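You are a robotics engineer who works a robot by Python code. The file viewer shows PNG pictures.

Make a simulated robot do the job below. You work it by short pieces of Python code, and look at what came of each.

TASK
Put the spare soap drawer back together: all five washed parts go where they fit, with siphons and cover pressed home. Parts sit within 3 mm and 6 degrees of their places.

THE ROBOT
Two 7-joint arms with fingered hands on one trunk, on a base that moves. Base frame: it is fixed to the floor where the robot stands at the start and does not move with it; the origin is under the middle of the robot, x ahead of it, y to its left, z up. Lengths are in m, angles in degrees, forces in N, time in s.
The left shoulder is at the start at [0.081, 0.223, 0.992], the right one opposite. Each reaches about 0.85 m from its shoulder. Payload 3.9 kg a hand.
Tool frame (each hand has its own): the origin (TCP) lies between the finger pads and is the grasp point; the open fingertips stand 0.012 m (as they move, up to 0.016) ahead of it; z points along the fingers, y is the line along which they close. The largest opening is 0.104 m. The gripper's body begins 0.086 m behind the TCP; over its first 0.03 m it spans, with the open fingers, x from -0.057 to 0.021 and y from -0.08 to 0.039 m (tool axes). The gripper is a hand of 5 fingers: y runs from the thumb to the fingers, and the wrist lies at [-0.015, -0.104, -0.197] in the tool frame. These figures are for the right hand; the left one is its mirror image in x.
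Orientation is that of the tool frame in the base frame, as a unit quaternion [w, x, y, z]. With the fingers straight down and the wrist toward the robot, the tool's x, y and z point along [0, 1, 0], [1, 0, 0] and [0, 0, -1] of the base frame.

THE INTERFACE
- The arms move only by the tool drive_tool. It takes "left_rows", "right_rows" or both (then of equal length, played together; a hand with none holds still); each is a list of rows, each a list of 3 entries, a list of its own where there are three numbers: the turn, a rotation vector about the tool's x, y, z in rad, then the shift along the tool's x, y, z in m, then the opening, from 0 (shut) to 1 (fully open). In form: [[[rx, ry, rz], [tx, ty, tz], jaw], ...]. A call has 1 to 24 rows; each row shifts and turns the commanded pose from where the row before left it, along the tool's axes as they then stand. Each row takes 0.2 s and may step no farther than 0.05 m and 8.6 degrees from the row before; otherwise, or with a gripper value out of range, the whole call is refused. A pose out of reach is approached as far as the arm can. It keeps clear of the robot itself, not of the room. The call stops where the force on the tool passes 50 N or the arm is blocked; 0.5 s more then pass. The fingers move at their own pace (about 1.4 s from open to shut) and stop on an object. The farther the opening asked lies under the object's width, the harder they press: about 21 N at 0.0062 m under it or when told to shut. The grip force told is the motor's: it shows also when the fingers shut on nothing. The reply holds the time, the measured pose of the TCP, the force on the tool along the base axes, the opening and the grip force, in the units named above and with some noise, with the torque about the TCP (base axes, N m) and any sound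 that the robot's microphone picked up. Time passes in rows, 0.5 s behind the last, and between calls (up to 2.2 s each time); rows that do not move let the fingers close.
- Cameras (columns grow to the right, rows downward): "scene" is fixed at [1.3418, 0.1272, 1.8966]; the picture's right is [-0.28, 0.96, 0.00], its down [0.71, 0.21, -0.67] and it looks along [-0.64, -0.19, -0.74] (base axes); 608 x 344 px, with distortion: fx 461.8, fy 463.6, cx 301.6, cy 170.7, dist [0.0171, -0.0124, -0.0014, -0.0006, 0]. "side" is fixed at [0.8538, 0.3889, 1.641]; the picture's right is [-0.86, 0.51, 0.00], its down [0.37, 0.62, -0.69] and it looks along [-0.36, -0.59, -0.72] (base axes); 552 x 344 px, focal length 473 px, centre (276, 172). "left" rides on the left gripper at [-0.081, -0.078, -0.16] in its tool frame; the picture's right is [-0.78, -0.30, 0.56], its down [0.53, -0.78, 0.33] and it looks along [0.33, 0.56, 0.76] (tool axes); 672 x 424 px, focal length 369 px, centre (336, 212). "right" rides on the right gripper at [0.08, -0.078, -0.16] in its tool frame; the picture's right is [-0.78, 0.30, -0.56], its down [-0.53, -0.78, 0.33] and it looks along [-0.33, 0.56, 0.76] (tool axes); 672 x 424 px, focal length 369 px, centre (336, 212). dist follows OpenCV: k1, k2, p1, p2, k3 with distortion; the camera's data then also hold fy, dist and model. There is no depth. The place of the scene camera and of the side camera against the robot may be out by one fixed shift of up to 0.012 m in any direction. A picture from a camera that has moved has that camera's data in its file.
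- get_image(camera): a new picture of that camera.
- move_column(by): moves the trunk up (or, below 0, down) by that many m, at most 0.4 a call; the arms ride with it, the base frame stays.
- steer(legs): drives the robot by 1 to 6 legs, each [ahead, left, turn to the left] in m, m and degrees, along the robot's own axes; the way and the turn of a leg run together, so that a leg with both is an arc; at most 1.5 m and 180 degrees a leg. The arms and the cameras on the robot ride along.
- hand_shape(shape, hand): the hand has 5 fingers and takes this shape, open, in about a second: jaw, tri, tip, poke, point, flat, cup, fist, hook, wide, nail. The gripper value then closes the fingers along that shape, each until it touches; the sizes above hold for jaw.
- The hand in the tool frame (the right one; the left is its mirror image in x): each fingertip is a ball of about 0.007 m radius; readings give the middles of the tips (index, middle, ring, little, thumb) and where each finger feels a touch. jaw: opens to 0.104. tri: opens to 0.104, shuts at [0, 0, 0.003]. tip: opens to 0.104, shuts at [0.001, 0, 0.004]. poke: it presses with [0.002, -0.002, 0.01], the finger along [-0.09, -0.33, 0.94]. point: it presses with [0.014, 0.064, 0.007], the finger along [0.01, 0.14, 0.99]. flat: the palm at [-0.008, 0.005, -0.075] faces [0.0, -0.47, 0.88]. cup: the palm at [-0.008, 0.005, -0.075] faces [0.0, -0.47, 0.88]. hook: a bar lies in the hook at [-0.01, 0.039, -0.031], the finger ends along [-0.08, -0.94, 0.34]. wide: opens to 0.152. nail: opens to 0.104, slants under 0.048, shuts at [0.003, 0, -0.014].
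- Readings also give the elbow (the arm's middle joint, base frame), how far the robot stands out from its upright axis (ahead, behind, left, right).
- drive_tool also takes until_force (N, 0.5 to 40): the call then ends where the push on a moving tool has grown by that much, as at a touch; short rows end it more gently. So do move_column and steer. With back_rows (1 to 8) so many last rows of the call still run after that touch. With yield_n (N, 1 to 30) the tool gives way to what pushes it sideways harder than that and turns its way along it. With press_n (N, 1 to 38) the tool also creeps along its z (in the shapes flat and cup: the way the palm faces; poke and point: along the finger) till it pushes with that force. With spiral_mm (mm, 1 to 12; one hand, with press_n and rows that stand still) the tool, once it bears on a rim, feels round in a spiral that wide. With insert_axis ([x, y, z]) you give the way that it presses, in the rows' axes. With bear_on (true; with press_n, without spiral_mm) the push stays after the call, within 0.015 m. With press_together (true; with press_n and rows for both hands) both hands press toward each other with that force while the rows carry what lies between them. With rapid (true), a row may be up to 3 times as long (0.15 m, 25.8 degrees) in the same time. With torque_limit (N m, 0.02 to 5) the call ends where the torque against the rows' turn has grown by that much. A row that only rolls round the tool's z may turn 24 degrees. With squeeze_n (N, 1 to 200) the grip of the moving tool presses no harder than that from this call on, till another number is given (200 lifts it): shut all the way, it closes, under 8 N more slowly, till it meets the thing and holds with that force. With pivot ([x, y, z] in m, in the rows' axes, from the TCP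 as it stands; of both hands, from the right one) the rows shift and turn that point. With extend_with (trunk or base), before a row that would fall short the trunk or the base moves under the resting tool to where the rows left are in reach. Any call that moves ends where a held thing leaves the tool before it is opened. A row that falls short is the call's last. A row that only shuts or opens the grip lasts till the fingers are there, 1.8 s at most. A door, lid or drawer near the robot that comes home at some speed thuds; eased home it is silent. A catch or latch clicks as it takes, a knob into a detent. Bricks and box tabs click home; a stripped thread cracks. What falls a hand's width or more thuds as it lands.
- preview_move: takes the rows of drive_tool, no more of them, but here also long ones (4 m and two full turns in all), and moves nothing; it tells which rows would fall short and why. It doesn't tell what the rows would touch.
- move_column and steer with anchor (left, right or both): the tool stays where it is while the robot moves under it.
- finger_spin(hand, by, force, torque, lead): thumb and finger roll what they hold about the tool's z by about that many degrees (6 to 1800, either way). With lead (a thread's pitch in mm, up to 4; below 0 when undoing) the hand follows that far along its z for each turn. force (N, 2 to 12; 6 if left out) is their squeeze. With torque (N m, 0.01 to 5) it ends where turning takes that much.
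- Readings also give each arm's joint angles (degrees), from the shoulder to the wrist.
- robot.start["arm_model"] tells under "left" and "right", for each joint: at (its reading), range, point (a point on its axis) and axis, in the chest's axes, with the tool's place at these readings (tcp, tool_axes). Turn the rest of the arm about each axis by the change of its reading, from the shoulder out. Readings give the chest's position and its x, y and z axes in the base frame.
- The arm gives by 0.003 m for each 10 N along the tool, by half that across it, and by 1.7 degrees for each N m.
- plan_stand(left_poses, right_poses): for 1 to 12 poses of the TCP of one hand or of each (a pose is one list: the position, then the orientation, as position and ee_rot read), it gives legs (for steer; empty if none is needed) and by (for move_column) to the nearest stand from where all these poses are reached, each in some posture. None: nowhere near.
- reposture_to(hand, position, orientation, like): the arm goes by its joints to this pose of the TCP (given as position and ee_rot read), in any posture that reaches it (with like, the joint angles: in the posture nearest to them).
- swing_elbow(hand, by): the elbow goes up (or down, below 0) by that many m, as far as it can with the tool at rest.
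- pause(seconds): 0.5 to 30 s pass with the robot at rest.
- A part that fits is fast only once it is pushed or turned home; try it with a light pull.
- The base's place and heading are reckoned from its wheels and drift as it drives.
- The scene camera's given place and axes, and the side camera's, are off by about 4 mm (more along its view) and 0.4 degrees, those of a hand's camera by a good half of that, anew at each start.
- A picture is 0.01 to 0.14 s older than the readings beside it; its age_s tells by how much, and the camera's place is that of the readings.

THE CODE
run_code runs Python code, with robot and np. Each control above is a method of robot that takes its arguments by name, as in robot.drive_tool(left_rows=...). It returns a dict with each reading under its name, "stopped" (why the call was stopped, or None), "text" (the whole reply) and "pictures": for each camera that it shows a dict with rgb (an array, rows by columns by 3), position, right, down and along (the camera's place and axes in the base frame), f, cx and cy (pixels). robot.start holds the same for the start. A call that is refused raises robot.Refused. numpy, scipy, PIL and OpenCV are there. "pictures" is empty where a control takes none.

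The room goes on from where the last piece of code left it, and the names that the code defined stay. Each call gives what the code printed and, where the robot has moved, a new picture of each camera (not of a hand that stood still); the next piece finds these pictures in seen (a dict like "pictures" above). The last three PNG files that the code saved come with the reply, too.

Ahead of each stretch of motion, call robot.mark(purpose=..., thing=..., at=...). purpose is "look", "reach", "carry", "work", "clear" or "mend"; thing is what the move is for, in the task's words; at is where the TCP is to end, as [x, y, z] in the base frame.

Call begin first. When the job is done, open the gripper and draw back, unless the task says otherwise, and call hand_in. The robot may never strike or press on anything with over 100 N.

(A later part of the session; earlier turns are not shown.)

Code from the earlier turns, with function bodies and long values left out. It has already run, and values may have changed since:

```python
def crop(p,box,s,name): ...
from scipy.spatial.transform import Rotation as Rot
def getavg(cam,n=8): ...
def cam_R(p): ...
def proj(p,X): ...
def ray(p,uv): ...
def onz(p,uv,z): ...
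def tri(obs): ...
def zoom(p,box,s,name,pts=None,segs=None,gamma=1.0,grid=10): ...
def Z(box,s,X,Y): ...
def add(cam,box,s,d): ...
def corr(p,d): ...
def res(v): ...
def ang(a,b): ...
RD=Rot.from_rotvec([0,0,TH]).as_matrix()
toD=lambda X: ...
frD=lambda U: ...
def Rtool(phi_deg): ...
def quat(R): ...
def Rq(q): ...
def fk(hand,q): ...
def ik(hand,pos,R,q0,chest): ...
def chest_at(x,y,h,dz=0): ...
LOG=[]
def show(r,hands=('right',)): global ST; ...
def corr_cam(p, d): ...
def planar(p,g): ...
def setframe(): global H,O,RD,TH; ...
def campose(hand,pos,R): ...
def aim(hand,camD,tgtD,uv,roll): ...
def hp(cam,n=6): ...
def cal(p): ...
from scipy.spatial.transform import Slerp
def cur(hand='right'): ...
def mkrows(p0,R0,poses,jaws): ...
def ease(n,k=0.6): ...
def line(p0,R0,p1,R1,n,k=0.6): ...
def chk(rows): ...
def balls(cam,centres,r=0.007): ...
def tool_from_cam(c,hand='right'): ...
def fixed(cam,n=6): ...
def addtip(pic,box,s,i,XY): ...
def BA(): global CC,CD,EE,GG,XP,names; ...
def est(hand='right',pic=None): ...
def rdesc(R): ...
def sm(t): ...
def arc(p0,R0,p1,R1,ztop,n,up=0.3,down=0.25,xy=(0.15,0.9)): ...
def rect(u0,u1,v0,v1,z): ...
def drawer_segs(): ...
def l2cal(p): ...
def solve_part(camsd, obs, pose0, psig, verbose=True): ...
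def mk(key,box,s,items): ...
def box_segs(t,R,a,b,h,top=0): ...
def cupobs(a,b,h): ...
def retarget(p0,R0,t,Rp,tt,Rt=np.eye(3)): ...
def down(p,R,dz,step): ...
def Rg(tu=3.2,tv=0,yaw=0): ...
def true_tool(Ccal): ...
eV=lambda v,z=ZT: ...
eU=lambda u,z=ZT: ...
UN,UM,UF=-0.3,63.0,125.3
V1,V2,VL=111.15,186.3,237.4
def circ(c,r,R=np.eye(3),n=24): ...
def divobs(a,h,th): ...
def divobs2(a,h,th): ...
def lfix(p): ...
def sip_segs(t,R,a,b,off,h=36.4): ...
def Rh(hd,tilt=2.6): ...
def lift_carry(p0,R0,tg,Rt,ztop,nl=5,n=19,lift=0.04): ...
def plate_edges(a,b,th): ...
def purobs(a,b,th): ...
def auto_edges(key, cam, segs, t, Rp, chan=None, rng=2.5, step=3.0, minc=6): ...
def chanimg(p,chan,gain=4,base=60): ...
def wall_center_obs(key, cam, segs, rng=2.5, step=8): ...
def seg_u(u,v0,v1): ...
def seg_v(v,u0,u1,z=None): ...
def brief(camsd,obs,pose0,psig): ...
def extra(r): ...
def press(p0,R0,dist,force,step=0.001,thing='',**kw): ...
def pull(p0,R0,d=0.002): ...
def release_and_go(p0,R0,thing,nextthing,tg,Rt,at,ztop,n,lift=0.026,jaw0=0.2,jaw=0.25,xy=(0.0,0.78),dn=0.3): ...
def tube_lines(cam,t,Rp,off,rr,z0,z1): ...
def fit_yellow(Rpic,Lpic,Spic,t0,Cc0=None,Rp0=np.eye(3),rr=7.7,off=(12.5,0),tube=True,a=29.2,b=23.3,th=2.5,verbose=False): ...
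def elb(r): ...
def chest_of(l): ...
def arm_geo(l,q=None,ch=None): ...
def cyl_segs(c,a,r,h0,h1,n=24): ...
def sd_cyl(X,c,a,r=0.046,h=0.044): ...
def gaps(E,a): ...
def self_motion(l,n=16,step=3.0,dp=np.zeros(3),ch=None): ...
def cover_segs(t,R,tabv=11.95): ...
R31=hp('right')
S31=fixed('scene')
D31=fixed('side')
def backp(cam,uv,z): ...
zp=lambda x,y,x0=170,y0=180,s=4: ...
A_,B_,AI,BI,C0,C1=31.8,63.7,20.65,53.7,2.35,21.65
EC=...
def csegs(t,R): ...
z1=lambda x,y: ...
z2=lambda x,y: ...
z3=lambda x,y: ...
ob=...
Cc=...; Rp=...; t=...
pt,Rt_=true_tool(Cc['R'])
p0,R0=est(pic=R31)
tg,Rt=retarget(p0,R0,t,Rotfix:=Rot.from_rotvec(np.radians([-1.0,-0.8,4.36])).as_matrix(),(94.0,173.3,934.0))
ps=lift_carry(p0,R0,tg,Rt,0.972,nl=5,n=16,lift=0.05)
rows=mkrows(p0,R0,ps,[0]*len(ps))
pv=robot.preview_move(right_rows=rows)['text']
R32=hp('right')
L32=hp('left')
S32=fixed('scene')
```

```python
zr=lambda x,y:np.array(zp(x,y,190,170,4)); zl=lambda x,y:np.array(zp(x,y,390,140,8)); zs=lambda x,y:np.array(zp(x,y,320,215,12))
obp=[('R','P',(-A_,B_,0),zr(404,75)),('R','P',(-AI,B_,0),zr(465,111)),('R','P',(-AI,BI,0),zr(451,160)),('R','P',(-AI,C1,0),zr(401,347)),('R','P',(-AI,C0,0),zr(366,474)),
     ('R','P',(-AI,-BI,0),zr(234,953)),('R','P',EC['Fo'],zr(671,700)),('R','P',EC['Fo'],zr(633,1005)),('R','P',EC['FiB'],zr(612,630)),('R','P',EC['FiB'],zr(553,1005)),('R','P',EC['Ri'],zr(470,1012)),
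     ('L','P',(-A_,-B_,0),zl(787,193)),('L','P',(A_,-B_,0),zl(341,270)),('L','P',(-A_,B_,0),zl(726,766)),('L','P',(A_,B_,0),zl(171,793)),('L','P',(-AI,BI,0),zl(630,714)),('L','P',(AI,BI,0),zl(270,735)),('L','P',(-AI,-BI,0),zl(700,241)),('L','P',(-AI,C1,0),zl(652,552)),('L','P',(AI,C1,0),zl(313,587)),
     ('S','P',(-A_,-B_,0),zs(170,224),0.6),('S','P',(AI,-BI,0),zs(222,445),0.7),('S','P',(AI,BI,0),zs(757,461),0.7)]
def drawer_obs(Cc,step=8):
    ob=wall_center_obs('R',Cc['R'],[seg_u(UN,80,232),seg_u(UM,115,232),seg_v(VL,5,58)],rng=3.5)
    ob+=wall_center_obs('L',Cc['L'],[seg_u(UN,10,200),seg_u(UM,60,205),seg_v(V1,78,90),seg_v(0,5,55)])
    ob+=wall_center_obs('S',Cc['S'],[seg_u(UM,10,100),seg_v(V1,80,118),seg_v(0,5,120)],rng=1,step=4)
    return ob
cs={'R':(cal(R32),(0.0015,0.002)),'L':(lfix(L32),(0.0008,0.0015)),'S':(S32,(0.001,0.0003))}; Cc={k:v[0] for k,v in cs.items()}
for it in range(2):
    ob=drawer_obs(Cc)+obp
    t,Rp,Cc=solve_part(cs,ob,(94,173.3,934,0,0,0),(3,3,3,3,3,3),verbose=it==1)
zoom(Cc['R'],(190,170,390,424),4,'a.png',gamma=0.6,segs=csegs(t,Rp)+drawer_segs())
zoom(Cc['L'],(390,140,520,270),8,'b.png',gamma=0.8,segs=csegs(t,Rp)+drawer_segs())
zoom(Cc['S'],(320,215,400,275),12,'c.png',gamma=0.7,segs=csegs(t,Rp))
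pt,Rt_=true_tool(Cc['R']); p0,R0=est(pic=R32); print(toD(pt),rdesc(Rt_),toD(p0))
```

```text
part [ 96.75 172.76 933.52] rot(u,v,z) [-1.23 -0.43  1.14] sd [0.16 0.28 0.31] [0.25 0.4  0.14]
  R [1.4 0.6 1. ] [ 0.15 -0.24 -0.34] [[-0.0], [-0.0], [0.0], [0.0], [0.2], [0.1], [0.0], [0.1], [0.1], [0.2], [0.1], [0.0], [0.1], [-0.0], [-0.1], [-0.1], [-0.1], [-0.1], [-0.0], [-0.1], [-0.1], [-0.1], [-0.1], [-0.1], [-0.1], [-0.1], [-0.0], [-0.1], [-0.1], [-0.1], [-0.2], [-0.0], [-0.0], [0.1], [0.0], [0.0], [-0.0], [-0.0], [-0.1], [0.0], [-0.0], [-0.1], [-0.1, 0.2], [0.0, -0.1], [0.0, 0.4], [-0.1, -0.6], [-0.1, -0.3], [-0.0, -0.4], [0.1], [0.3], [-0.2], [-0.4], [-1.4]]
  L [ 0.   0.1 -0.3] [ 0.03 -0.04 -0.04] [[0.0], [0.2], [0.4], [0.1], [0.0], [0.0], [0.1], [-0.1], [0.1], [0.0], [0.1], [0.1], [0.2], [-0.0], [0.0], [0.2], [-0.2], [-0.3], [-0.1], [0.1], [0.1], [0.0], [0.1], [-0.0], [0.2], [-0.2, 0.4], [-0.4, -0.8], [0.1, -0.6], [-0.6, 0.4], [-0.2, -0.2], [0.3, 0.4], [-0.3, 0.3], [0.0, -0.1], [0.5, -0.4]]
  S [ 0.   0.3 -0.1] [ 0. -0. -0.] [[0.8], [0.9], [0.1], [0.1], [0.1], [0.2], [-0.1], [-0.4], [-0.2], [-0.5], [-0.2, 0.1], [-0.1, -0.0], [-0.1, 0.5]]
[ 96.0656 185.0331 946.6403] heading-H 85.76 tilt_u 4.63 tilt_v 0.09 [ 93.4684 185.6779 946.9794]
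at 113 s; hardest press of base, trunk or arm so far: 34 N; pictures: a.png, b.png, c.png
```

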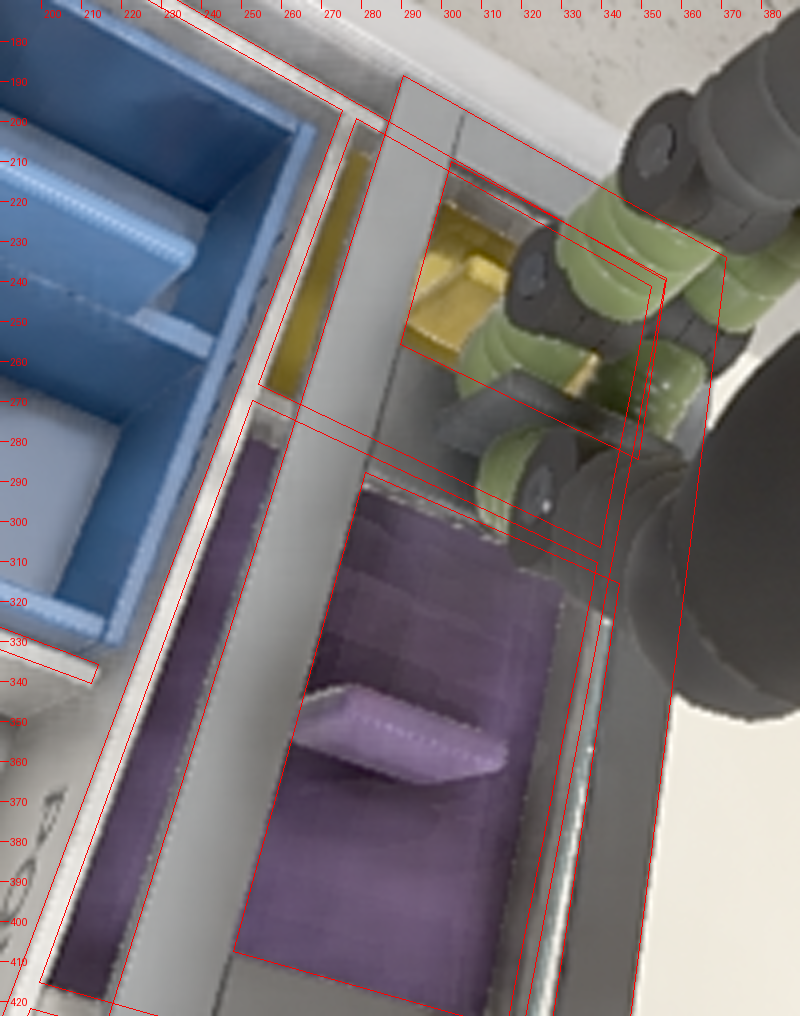

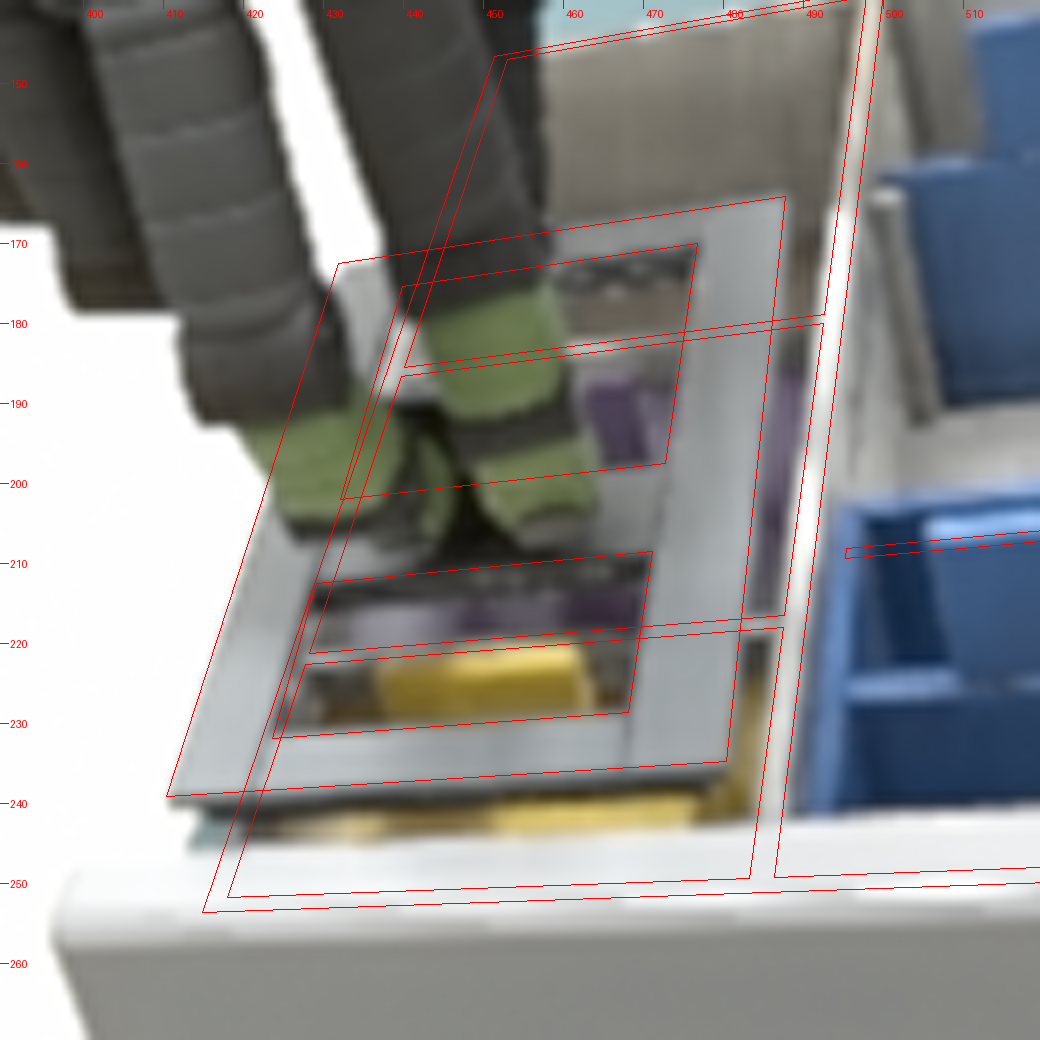

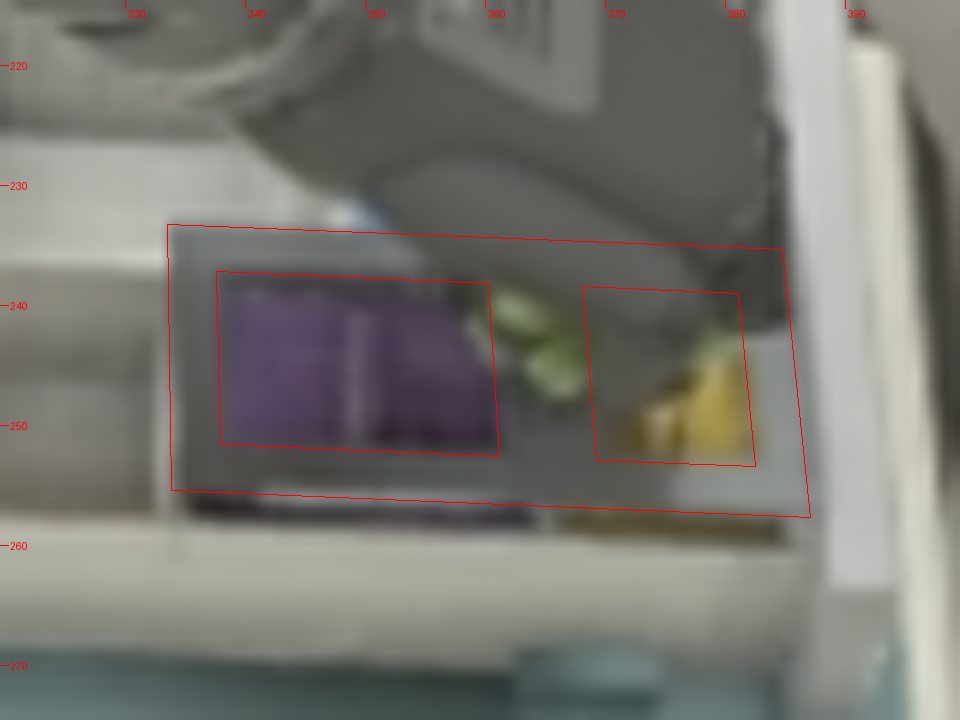

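```python
p1,R1=retarget(p0,R0,t,Rp,(94.45,174.2,925.8))
print(toD(p1),rdesc(R1))
sl=Slerp([0,1],Rot.from_matrix([R0,R1])); d=p1-p0
ps=[(p0+np.r_[d[:2]*a,d[2]*b],sl(a).as_matrix()) for a,b in ((0.5,0.2),(0.9,0.55),(1,0.85),(1,1))]
rows=mkrows(p0,R0,ps,[0]*len(ps))
robot.mark(purpose='carry',thing='cover',at=[float(x) for x in p1+[0,0,-0.0075]])
r=robot.drive_tool(right_rows=rows,until_force=3); show(r); extra(r); elb(r)
R33=hp('right'); L33=hp('left'); S33=fixed('scene')
def fit_cover(Rpic,Lpic,Spic,t0,Rp0=np.eye(3),verbose=False,g=2.0):
    cs={'R':(cal(Rpic),(0.0015,0.002)),'L':(lfix(Lpic),(0.0008,0.0015)),'S':(Spic,(0.001,0.0003))}; Cc={k:v[0] for k,v in cs.items()}
    _,_,Cc=solve_part(cs,drawer_obs(Cc),(0,0,0,0,0,0),(1,1,1,1,1,1),verbose=False)
    t=np.array(t0,float); Rp=Rp0
    for it in range(3):
        ob=drawer_obs(Cc)
        ob+=auto_edges('R',Cc['R'],[('P',EC['NiB'],(0.05,0.4)),('P',EC['NiB'],(0.65,0.9)),('P',EC['NiS'],(0.15,0.7)),('P',EC['Ri'],(0.1,0.6)),('P',EC['Fo'],(0.15,0.38)),('P',EC['Lo'],(0.05,0.5)),('P',EC['bL'],(0.08,0.2))],t,Rp,rng=g,minc=5)
        ob+=auto_edges('L',Cc['L'],[('P',EC['Ro'],(0.05,0.42)),('P',EC['No'],(0.05,0.3)),('P',EC['Fo'],(0.65,0.95)),('P',EC['Li'],(0.1,0.9)),('P',EC['bL'],(0.05,0.3)),('P',EC['bR'],(0.08,0.22)),('P',EC['NiS'],(0.1,0.6)),('P',EC['NiB'],(0.1,0.5))],t,Rp,rng=g*0.7,minc=5,step=2)
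        ob+=auto_edges('S',Cc['S'],[('P',EC['No'],(0.04,0.2)),('P',EC['FiB'],(0.15,0.9)),('P',EC['Li'],(0.6,0.9))],t,Rp,rng=1.0,minc=4,step=1.5)
        t,Rp,Cc=solve_part(cs,ob,(*t0,0,0,0),(3,3,3,2,2,2),verbose=verbose and it==2)
    print('part',t.round(2),'rot',np.degrees(Rot.from_matrix(Rp).as_rotvec()).round(2))
    return t,Rp,Cc
print('check on the last hover:'); fit_cover(R32,L32,S32,tuple(t),Rp)
t,Rp,Cc=fit_cover(R33,L33,S33,(94.45,174.2,925.8),verbose=True)
zoom(Cc['R'],(190,170,390,424),4,'a.png',gamma=0.6,segs=csegs(t,Rp))
zoom(Cc['L'],(390,140,520,270),8,'b.png',gamma=0.8,segs=csegs(t,Rp))
zoom(Cc['S'],(320,215,400,275),12,'c.png',gamma=0.7)
pt,Rt_=true_tool(Cc['R']); p0,R0=est(pic=R33); print(toD(pt),rdesc(Rt_),toD(p0))
```

```text
[ 91.5216 186.8873 939.5592] heading-H 85.10 tilt_u 5.82 tilt_v 0.52
t 113.7 stopped stopped in row 3 (right hand): the force on the tool changed by as much as was asked; the commanded pose now lies on the row's line, as far along as the tool got
right pos [ 90.1 187.5 945.2] F [0.6, -1.6, 0.0] M [-0.03, 0.0, 0.01] w 0.0005 grip 20.6 q [107.2, 29.4, -75.7, 93.5, 110.6, -66.0, -20.0]
['hardest press of base, trunk or arm so far: 34 N', 'stops so far: 1', "stopped in row 3 (right hand): the force on the tool changed by as much as was asked; the commanded pose now lies on the row's line, as far along as the tool got"]
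elbow [ -43. -198. 1048.] chest [0.2514, -0.0013, 1.0234] roll -0.0006 tips [0.0041, 0.0059, 0.004] [0.0008, -0.0079, 0.0017]
check on the last hover:
part [ 96.04 173.07 934.27] rot [-1.19 -0.84  1.15]
part [ 94.14 174.85 925.6 ] rot(u,v,z) [ 0.36  1.43 -0.17] sd [0.3  0.4  0.41] [0.37 0.54 0.37]
  R [1.  0.5 0. ] [ 0.13 -0.17 -0.35] [[-0.2], [-0.1], [-0.1], [2.1], [2.6], [0.1], [0.1], [-0.0], [0.1], [-0.1], [0.0], [-0.1], [-0.1], [-0.0], [0.0], [0.1], [0.1], [0.1], [0.0], [0.0], [0.0], [-0.1], [0.0], [-0.1], [-0.1], [-0.2], [0.8], [-1.2], [0.0], [0.2], [0.3], [-1.1], [-1.9], [-1.5], [0.0], [1.6], [0.2], [-0.0], [-0.2], [-0.2]]
  L [0.5 0.2 0.5] [-0.   -0.07 -0.01] [[-0.0], [0.1], [0.2], [-0.0], [0.0], [-0.1], [-0.0], [-0.1], [-0.2], [-0.1], [-0.2], [0.2], [0.0], [-0.4], [-0.3], [0.2], [-0.3], [0.0], [-0.1], [-0.1], [-0.1], [-0.5], [0.6], [1.2], [1.2], [0.8], [0.0], [0.2], [-0.1], [-0.6], [-0.7], [0.5], [0.9], [-0.2]]
  S [-0.4  0.2 -0.2] [ 0.  0. -0.] [[-0.3], [0.2], [-0.0], [0.2], [0.1], [-0.0], [-0.4], [-0.4], [-0.4], [-0.5], [-0.2], [0.6], [0.2], [0.5]]
part [ 94.14 174.85 925.6 ] rot [ 0.36  1.43 -0.17]
[ 94.5904 184.3021 943.9567] heading-H 84.83 tilt_u 6.07 tilt_v 0.78 [ 91.9272 185.8874 944.2091]
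at 114 s; hardest press of base, trunk or arm so far: 34 N; pictures: scene, side, a.png, b.png, c.png
```

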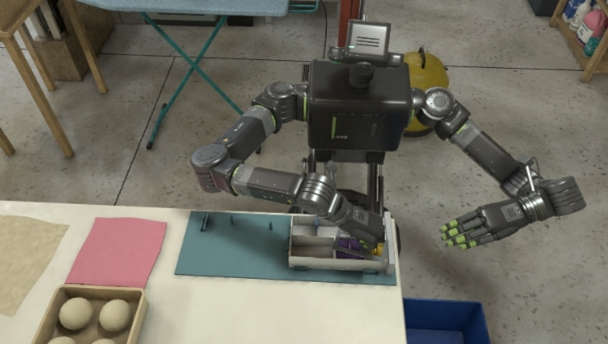

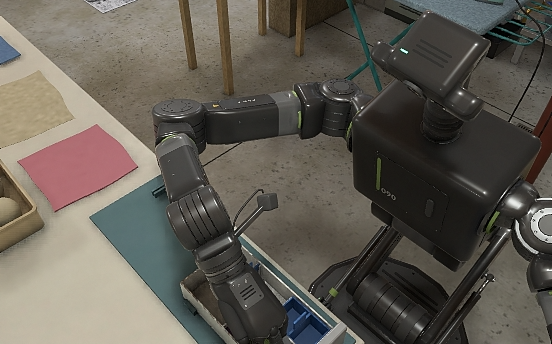

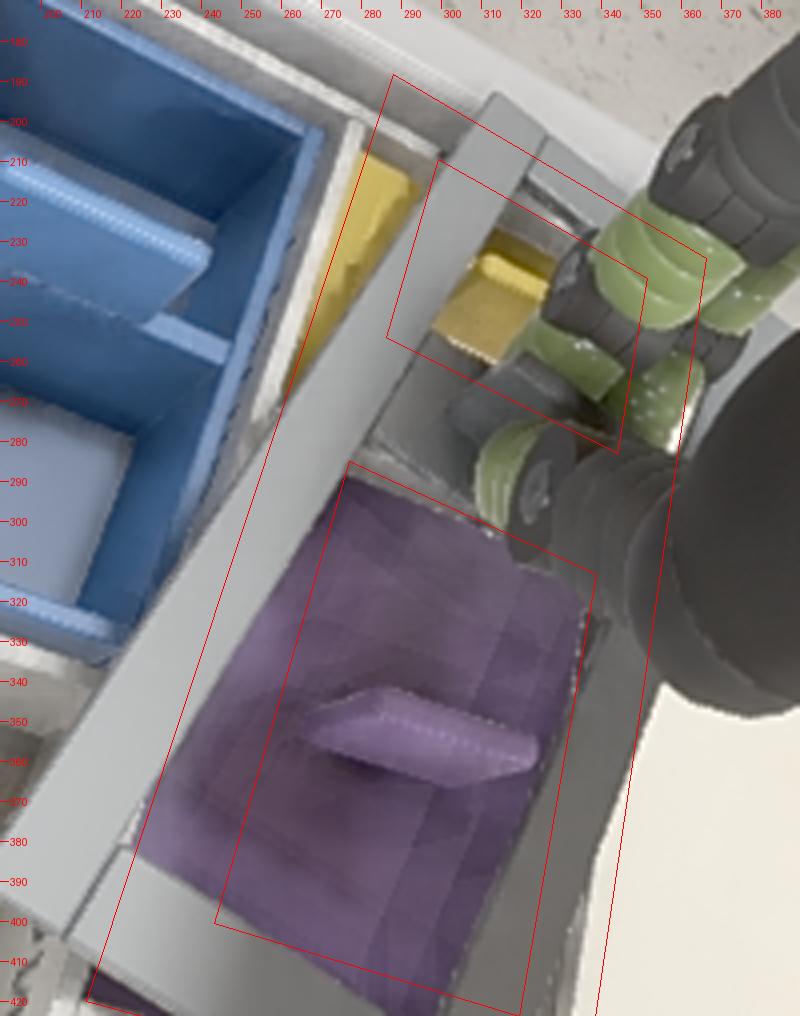

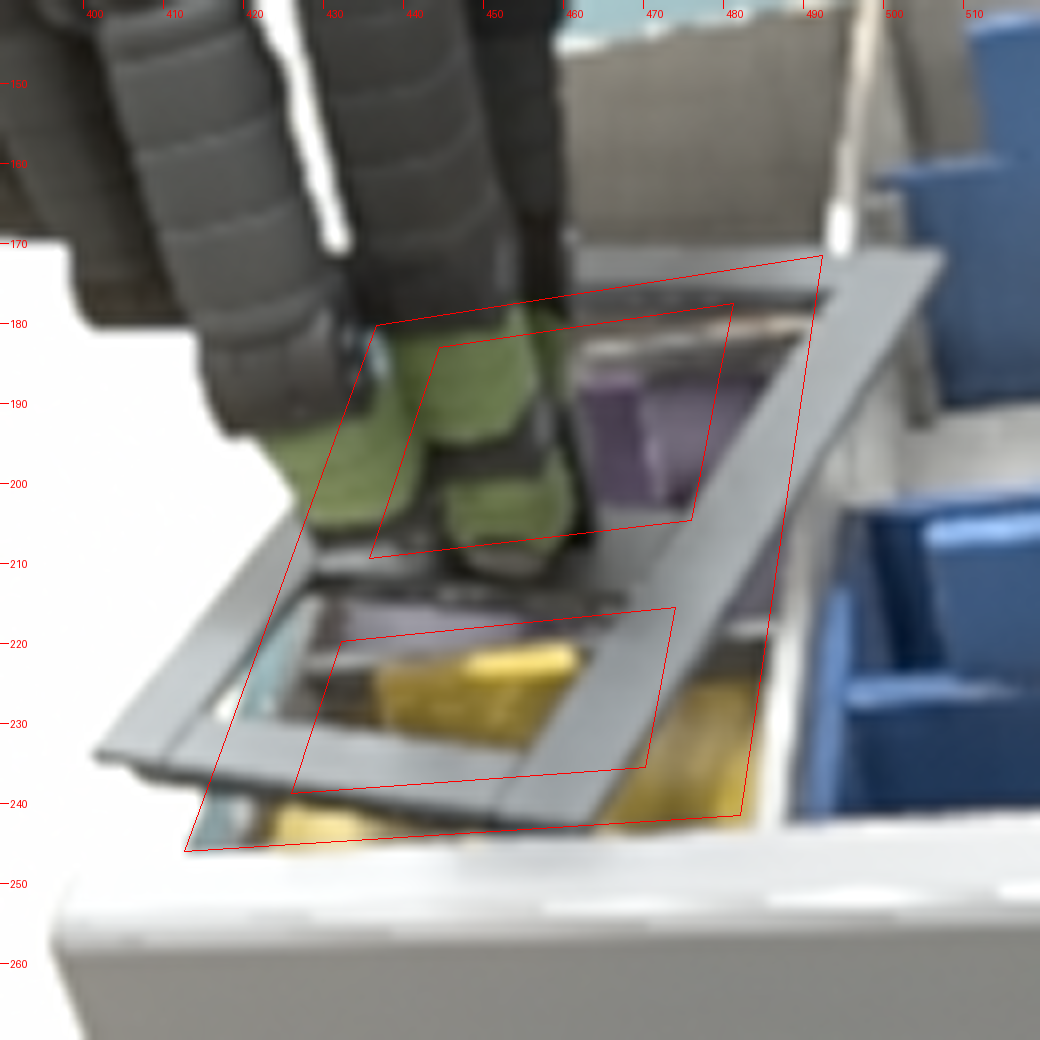

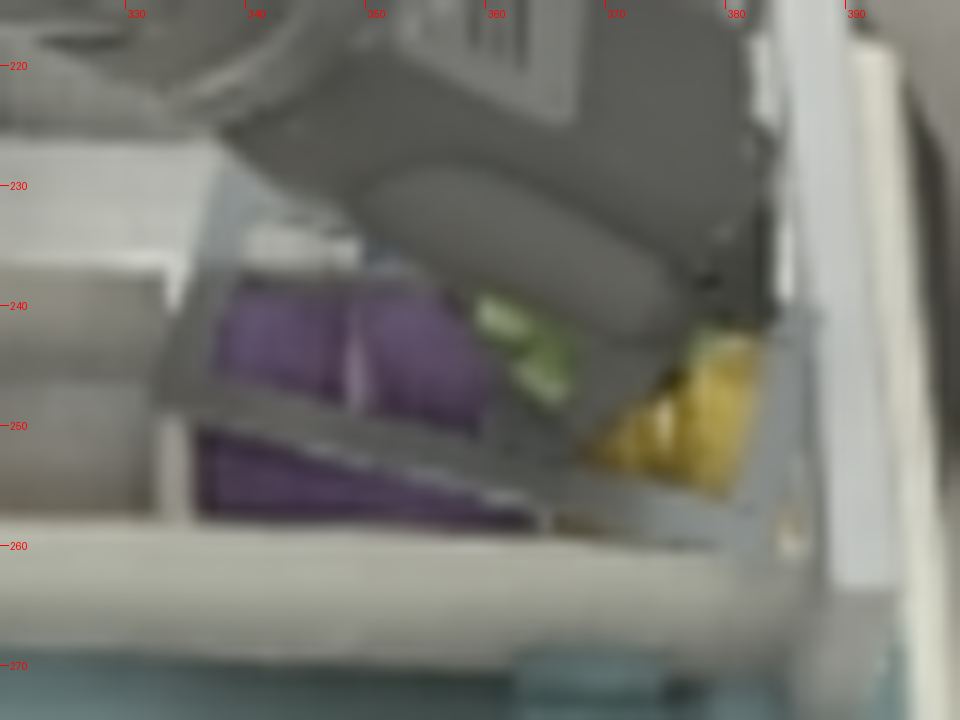

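```python
print(ST['right_fingertips'],ST['right_touch'])
for l in LOG[-14:]: print(l['time_s'],l['right_fingertips'][0],l['right_fingertips'][1],l['right_fingertips'][4],l.get('right_touch'),l['right_finger_force'])
obp=[('R','P',(-A_,B_,0),zr(495,91)),('R','P',(-AI,B_,0),zr(548,135)),('R','P',(-AI,BI,0),zr(523,175)),('R','P',(-AI,C1,0),zr(433,328)),('R','P',(-AI,C0,0),zr(370,438)),
     ('R','P',(-AI,-BI,0),zr(120,843)),('R','P',(-AI,-B_,0),zr(65,935)),('R','P',EC['Fo'],zr(660,686)),('R','P',EC['Fo'],zr(600,850)),('R','P',EC['FiB'],zr(442,1008)),('R','P',EC['Ri'],zr(385,1010)),
     ('L','P',(-A_,-B_,0),zl(946,252)),('L','P',(-A_,B_,0),zl(590,822)),('L','P',(A_,B_,0),zl(94,745)),('L','P',(-AI,BI,0),zl(527,748)),('L','P',(AI,BI,0),zl(190,714)),('L','P',(-AI,-BI,0),zl(835,289)),('L','P',(-AI,C1,0),zl(628,592)),
     ('S','P',(A_,-B_,0),zs(150,397),0.7),('S','P',(AI,-BI,0),zs(215,370),0.7),('S','P',(AI,BI,0),zs(733,500),0.7)]
cs={'R':(cal(R33),(0.0015,0.002)),'L':(lfix(L33),(0.0008,0.0015)),'S':(S33,(0.001,0.0003))}; Cc={k:v[0] for k,v in cs.items()}
def drawer_obs2(Cc):
    ob=wall_center_obs('R',Cc['R'],[seg_u(UN,80,232),seg_u(UM,195,232),seg_v(VL,5,58)],rng=3.5)
    ob+=wall_center_obs('L',Cc['L'],[seg_u(UN,10,200),seg_u(UM,20,70),seg_u(UM,170,205),seg_v(0,5,55)])
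    ob+=wall_center_obs('S',Cc['S'],[seg_u(UM,10,100),seg_v(0,5,120)],rng=1,step=4)
    return ob
for it in range(2):
    t,Rp,Cc=solve_part(cs,drawer_obs2(Cc)+obp,(92,173.3,931,0,0,-16),(5,5,5,5,5,8),verbose=it==1)
zoom(Cc['R'],(190,170,390,424),4,'a.png',gamma=0.6,segs=csegs(t,Rp))
zoom(Cc['L'],(390,140,520,270),8,'b.png',gamma=0.8,segs=csegs(t,Rp))
for s in ((-1,-1),(-1,1),(1,-1),(1,1)): print(s,(t+Rp@[A_*s[0],B_*s[1],0]).round(1))
pt,Rt_=true_tool(Cc['R']); print(toD(pt),rdesc(Rt_)); print('tab',t+Rp@[0,12,13], 'TCP in part',Rp.T@(toD(pt)-t))
```

```text
[[0.0041, 0.0059, 0.004], [-0.008, 0.0041, 0.0025], [-0.0249, -0.0043, -0.066], [-0.0372, -0.0064, -0.0709], [0.0008, -0.0079, 0.0017]] [[0.0038, 0.0015, 0.0043], [-0.0067, 0.0014, 0.0019], None, None, [-0.0003, -0.003, 0.0035]]
83.0 [0.0091, 0.0064, 0.004] [-0.0075, 0.0062, 0.0039] [0.0003, -0.0071, 0.0013] [[0.0096, 0.0015, 0.0033], [-0.0079, 0.0013, 0.0036], None, None, [-0.0002, -0.0028, 0.0031]] 21.3
86.1 [0.0097, 0.0047, 0.0029] [-0.0075, 0.0062, 0.0039] [-0.0002, -0.0082, 0.0027] [[0.0086, 0.0015, 0.0031], [-0.0084, 0.0011, 0.0028], None, None, [-0.0002, -0.003, 0.0035]] 20.9
86.9 [0.0097, 0.0047, 0.0029] [-0.0081, 0.005, 0.0033] [-0.0002, -0.0082, 0.0027] [[0.0087, 0.0007, 0.0028], [-0.008, 0.0009, 0.0031], None, None, [-0.0001, -0.0031, 0.0029]] 21.0
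87.9 [0.0065, 0.0058, 0.0037] [-0.0106, 0.0033, 0.0031] [-0.0002, -0.0082, 0.0027] [[0.0085, 0.0021, 0.0044], [-0.0107, 0.0, 0.0036], None, None, [0.0003, -0.0031, 0.0029]] 20.1
89.5 [0.0099, 0.005, 0.0035] [-0.0106, 0.0052, 0.0037] [-0.0002, -0.0082, 0.0027] [[0.0094, 0.001, 0.0032], [-0.0116, 0.0003, 0.0029], None, None, [0.0004, -0.0036, 0.0035]] 21.0
92.2 [0.006, 0.0044, 0.0035] [-0.0072, 0.0047, 0.0026] [-0.0002, -0.0082, 0.0027] [[0.0058, 0.001, 0.003], [-0.0072, 0.0019, 0.0026], None, None, [-0.0002, -0.0029, 0.0033]] 20.0
95.1 [0.0062, 0.0065, 0.0043] [-0.0079, 0.0051, 0.0029] [-0.0002, -0.0082, 0.0027] [[0.0062, 0.0019, 0.0027], [-0.0066, 0.001, 0.0022], None, None, [-0.0009, -0.0033, 0.0027]] 20.7
97.0 [0.0074, 0.0059, 0.0037] [-0.0056, 0.0049, 0.0039] [-0.0002, -0.0082, 0.0027] [[0.0079, 0.0012, 0.0045], [-0.0058, 0.0011, 0.0037], None, None, [-0.0001, -0.0023, 0.0028]] 21.2
98.5 [0.0074, 0.0059, 0.0037] [-0.0072, 0.0049, 0.0033] [-0.0002, -0.0082, 0.0027] [[0.0079, 0.0016, 0.0039], [-0.0072, 0.0009, 0.0028], None, None, [-0.0001, -0.0038, 0.003]] 21.4
100.4 [0.0082, 0.0118, 0.0046] [-0.0082, 0.0124, 0.0041] [-0.0007, -0.0124, 0.0028] None 0.0
104.5 [0.0084, 0.0186, 0.0036] [-0.0086, 0.0174, 0.0034] [-0.0003, -0.02, 0.0029] None 0.0
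107.0 [0.0081, 0.0049, 0.0043] [-0.0077, 0.005, 0.0026] [-0.0005, -0.008, 0.0023] [[0.009, 0.0003, 0.0035], [-0.0073, 0.002, 0.0029], None, None, [-0.0003, -0.0029, 0.0033]] 21.6
112.5 [0.0087, 0.004, 0.0046] [-0.0092, 0.0063, 0.0032] [-0.0005, -0.008, 0.0023] [[0.0078, -0.0001, 0.0043], [-0.009, 0.0013, 0.0029], None, None, [-0.0003, -0.0025, 0.0032]] 21.3
113.7 [0.0041, 0.0059, 0.004] [-0.008, 0.0041, 0.0025] [0.0008, -0.0079, 0.0017] [[0.0038, 0.0015, 0.0043], [-0.0067, 0.0014, 0.0019], None, None, [-0.0003, -0.003, 0.0035]] 20.6
part [ 92.82 173.22 931.21] rot(u,v,z) [  0.59  -3.1  -14.14] sd [0.17 0.3  0.33] [0.21 0.38 0.16]
  R [1.3 0.3 0.9] [ 0.07 -0.05 -0.12] [[0.0], [0.0], [-0.0], [0.0], [0.1], [0.1], [-0.1], [-0.2], [-0.3], [-0.3], [0.2], [0.2], [0.2], [0.2], [0.0], [-0.1], [-0.1], [-0.2], [-0.1], [-0.3], [-0.3], [-0.3, 0.0], [0.2, 0.0], [0.2, 0.3], [-0.1, -0.3], [-0.4, -1.2], [0.4, -0.4], [-0.1, 0.2], [-0.1], [0.4], [-0.1], [-0.4]]
  L [ 0.1 -0.  -0.1] [-0.   -0.06 -0.05] [[0.0], [0.2], [0.3], [0.1], [0.1], [0.0], [0.1], [-0.0], [-0.1], [-0.0], [-0.1], [0.2], [0.2], [-0.1], [0.2], [0.1], [0.1], [0.0], [-0.6, 0.1], [-0.1, -0.4], [-0.7, -0.0], [-0.0, 0.5], [1.9, -0.6], [-0.3, -0.3], [0.2, 0.5]]
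  S [-0.8  0.8 -0. ] [ 0.  0. -0.] [[-0.0], [0.1], [0.3], [0.2], [0.1], [-0.2], [-0.3], [-0.2], [-0.3, 0.5], [-0.6, 0.1], [-0.2, 0.2]]
(-1, -1) [ 46.5 119.2 928.5]
(-1, 1) [ 77.6 242.8 930.6]
(1, -1) [108.1 103.7 931.8]
(1, 1) [139.1 227.2 933.9]
[ 94.7904 185.1009 943.5066] heading-H 85.08 tilt_u 5.97 tilt_v 0.77
tab [ 95.035  184.814  944.3888] TCP in part [-0.353  12.2036 12.1315]
at 114 s; hardest press of base, trunk or arm so far: 34 N; pictures: a.png, b.png
```

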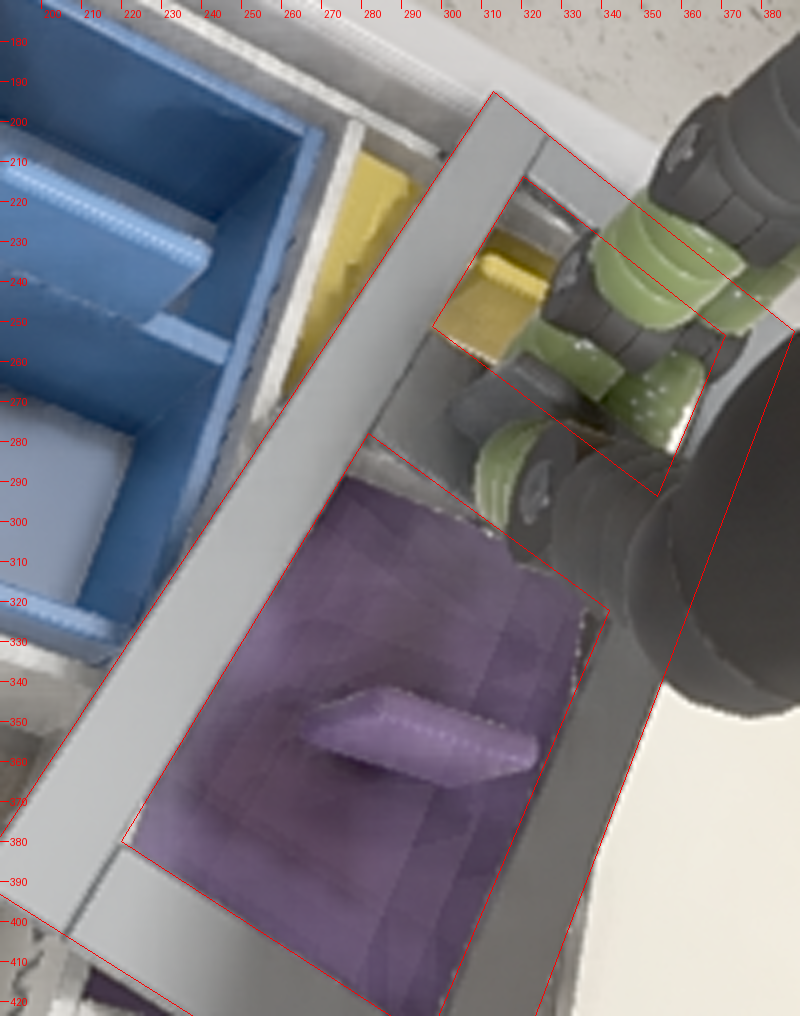

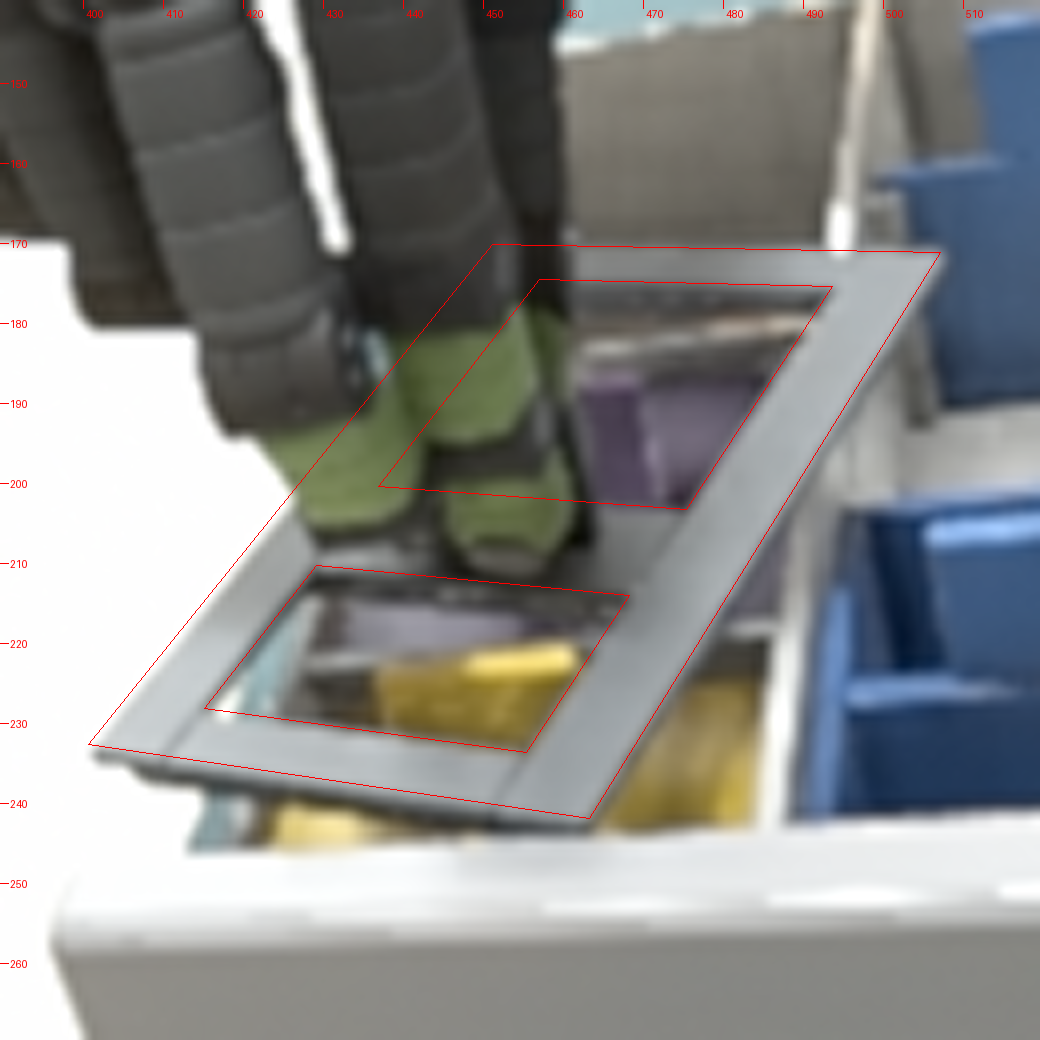

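```python
p0,R0=est(pic=R33)
R1=Rot.from_rotvec(RD@np.radians([-0.6,1.5,6.0])).as_matrix()@R0
p1=p0+RD@np.array([-0.0004,0.0012,0.0003])
ps=line(p0,R0,p1,R1,3,0.0)+[(p1,R1)]
rows=mkrows(p0,R0,ps,[0]*len(ps)); print(rdesc(R1))
robot.mark(purpose='mend',thing='cover',at=[float(x) for x in p1])
r=robot.drive_tool(right_rows=rows,squeeze_n=8); show(r); extra(r); elb(r); print(r['right_fingertips'],r.get('right_touch'))
R34=hp('right'); L34=hp('left'); S34=fixed('scene')
zoom(cal(R34),(190,170,390,424),4,'a.png',gamma=0.6)
zoom(lfix(L34),(390,140,520,270),8,'b.png',gamma=0.8)
zoom(S34,(320,215,400,275),12,'c.png',gamma=0.7)
```

```text
heading-H 91.13 tilt_u 5.10 tilt_v 2.88
t 115.0 stopped None
right pos [ 91.5 189.8 945.2] F [-1.1, 0.1, 1.1] M [0.0, -0.04, 0.0] w 0.0001 grip 8.3 q [106.2, 26.9, -74.3, 88.9, 114.5, -70.5, -27.0]
['hardest press of base, trunk or arm so far: 34 N', 'stops so far: 1']
elbow [ -34. -184. 1041.] chest [0.2513, -0.0008, 1.0234] roll -0.001 tips [0.0093, 0.005, 0.0048] [-0.0003, -0.0093, 0.0024]
[[0.0093, 0.005, 0.0048], [-0.0093, 0.008, 0.0041], [-0.0249, -0.0043, -0.066], [-0.0372, -0.0064, -0.0709], [-0.0003, -0.0093, 0.0024]] [[0.0082, -0.0001, 0.0033], [-0.0091, 0.0024, 0.0029], None, None, [0.0, -0.0023, 0.0039]]
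at 115 s; hardest press of base, trunk or arm so far: 34 N; pictures: scene, right, side, a.png, b.png, c.png
```

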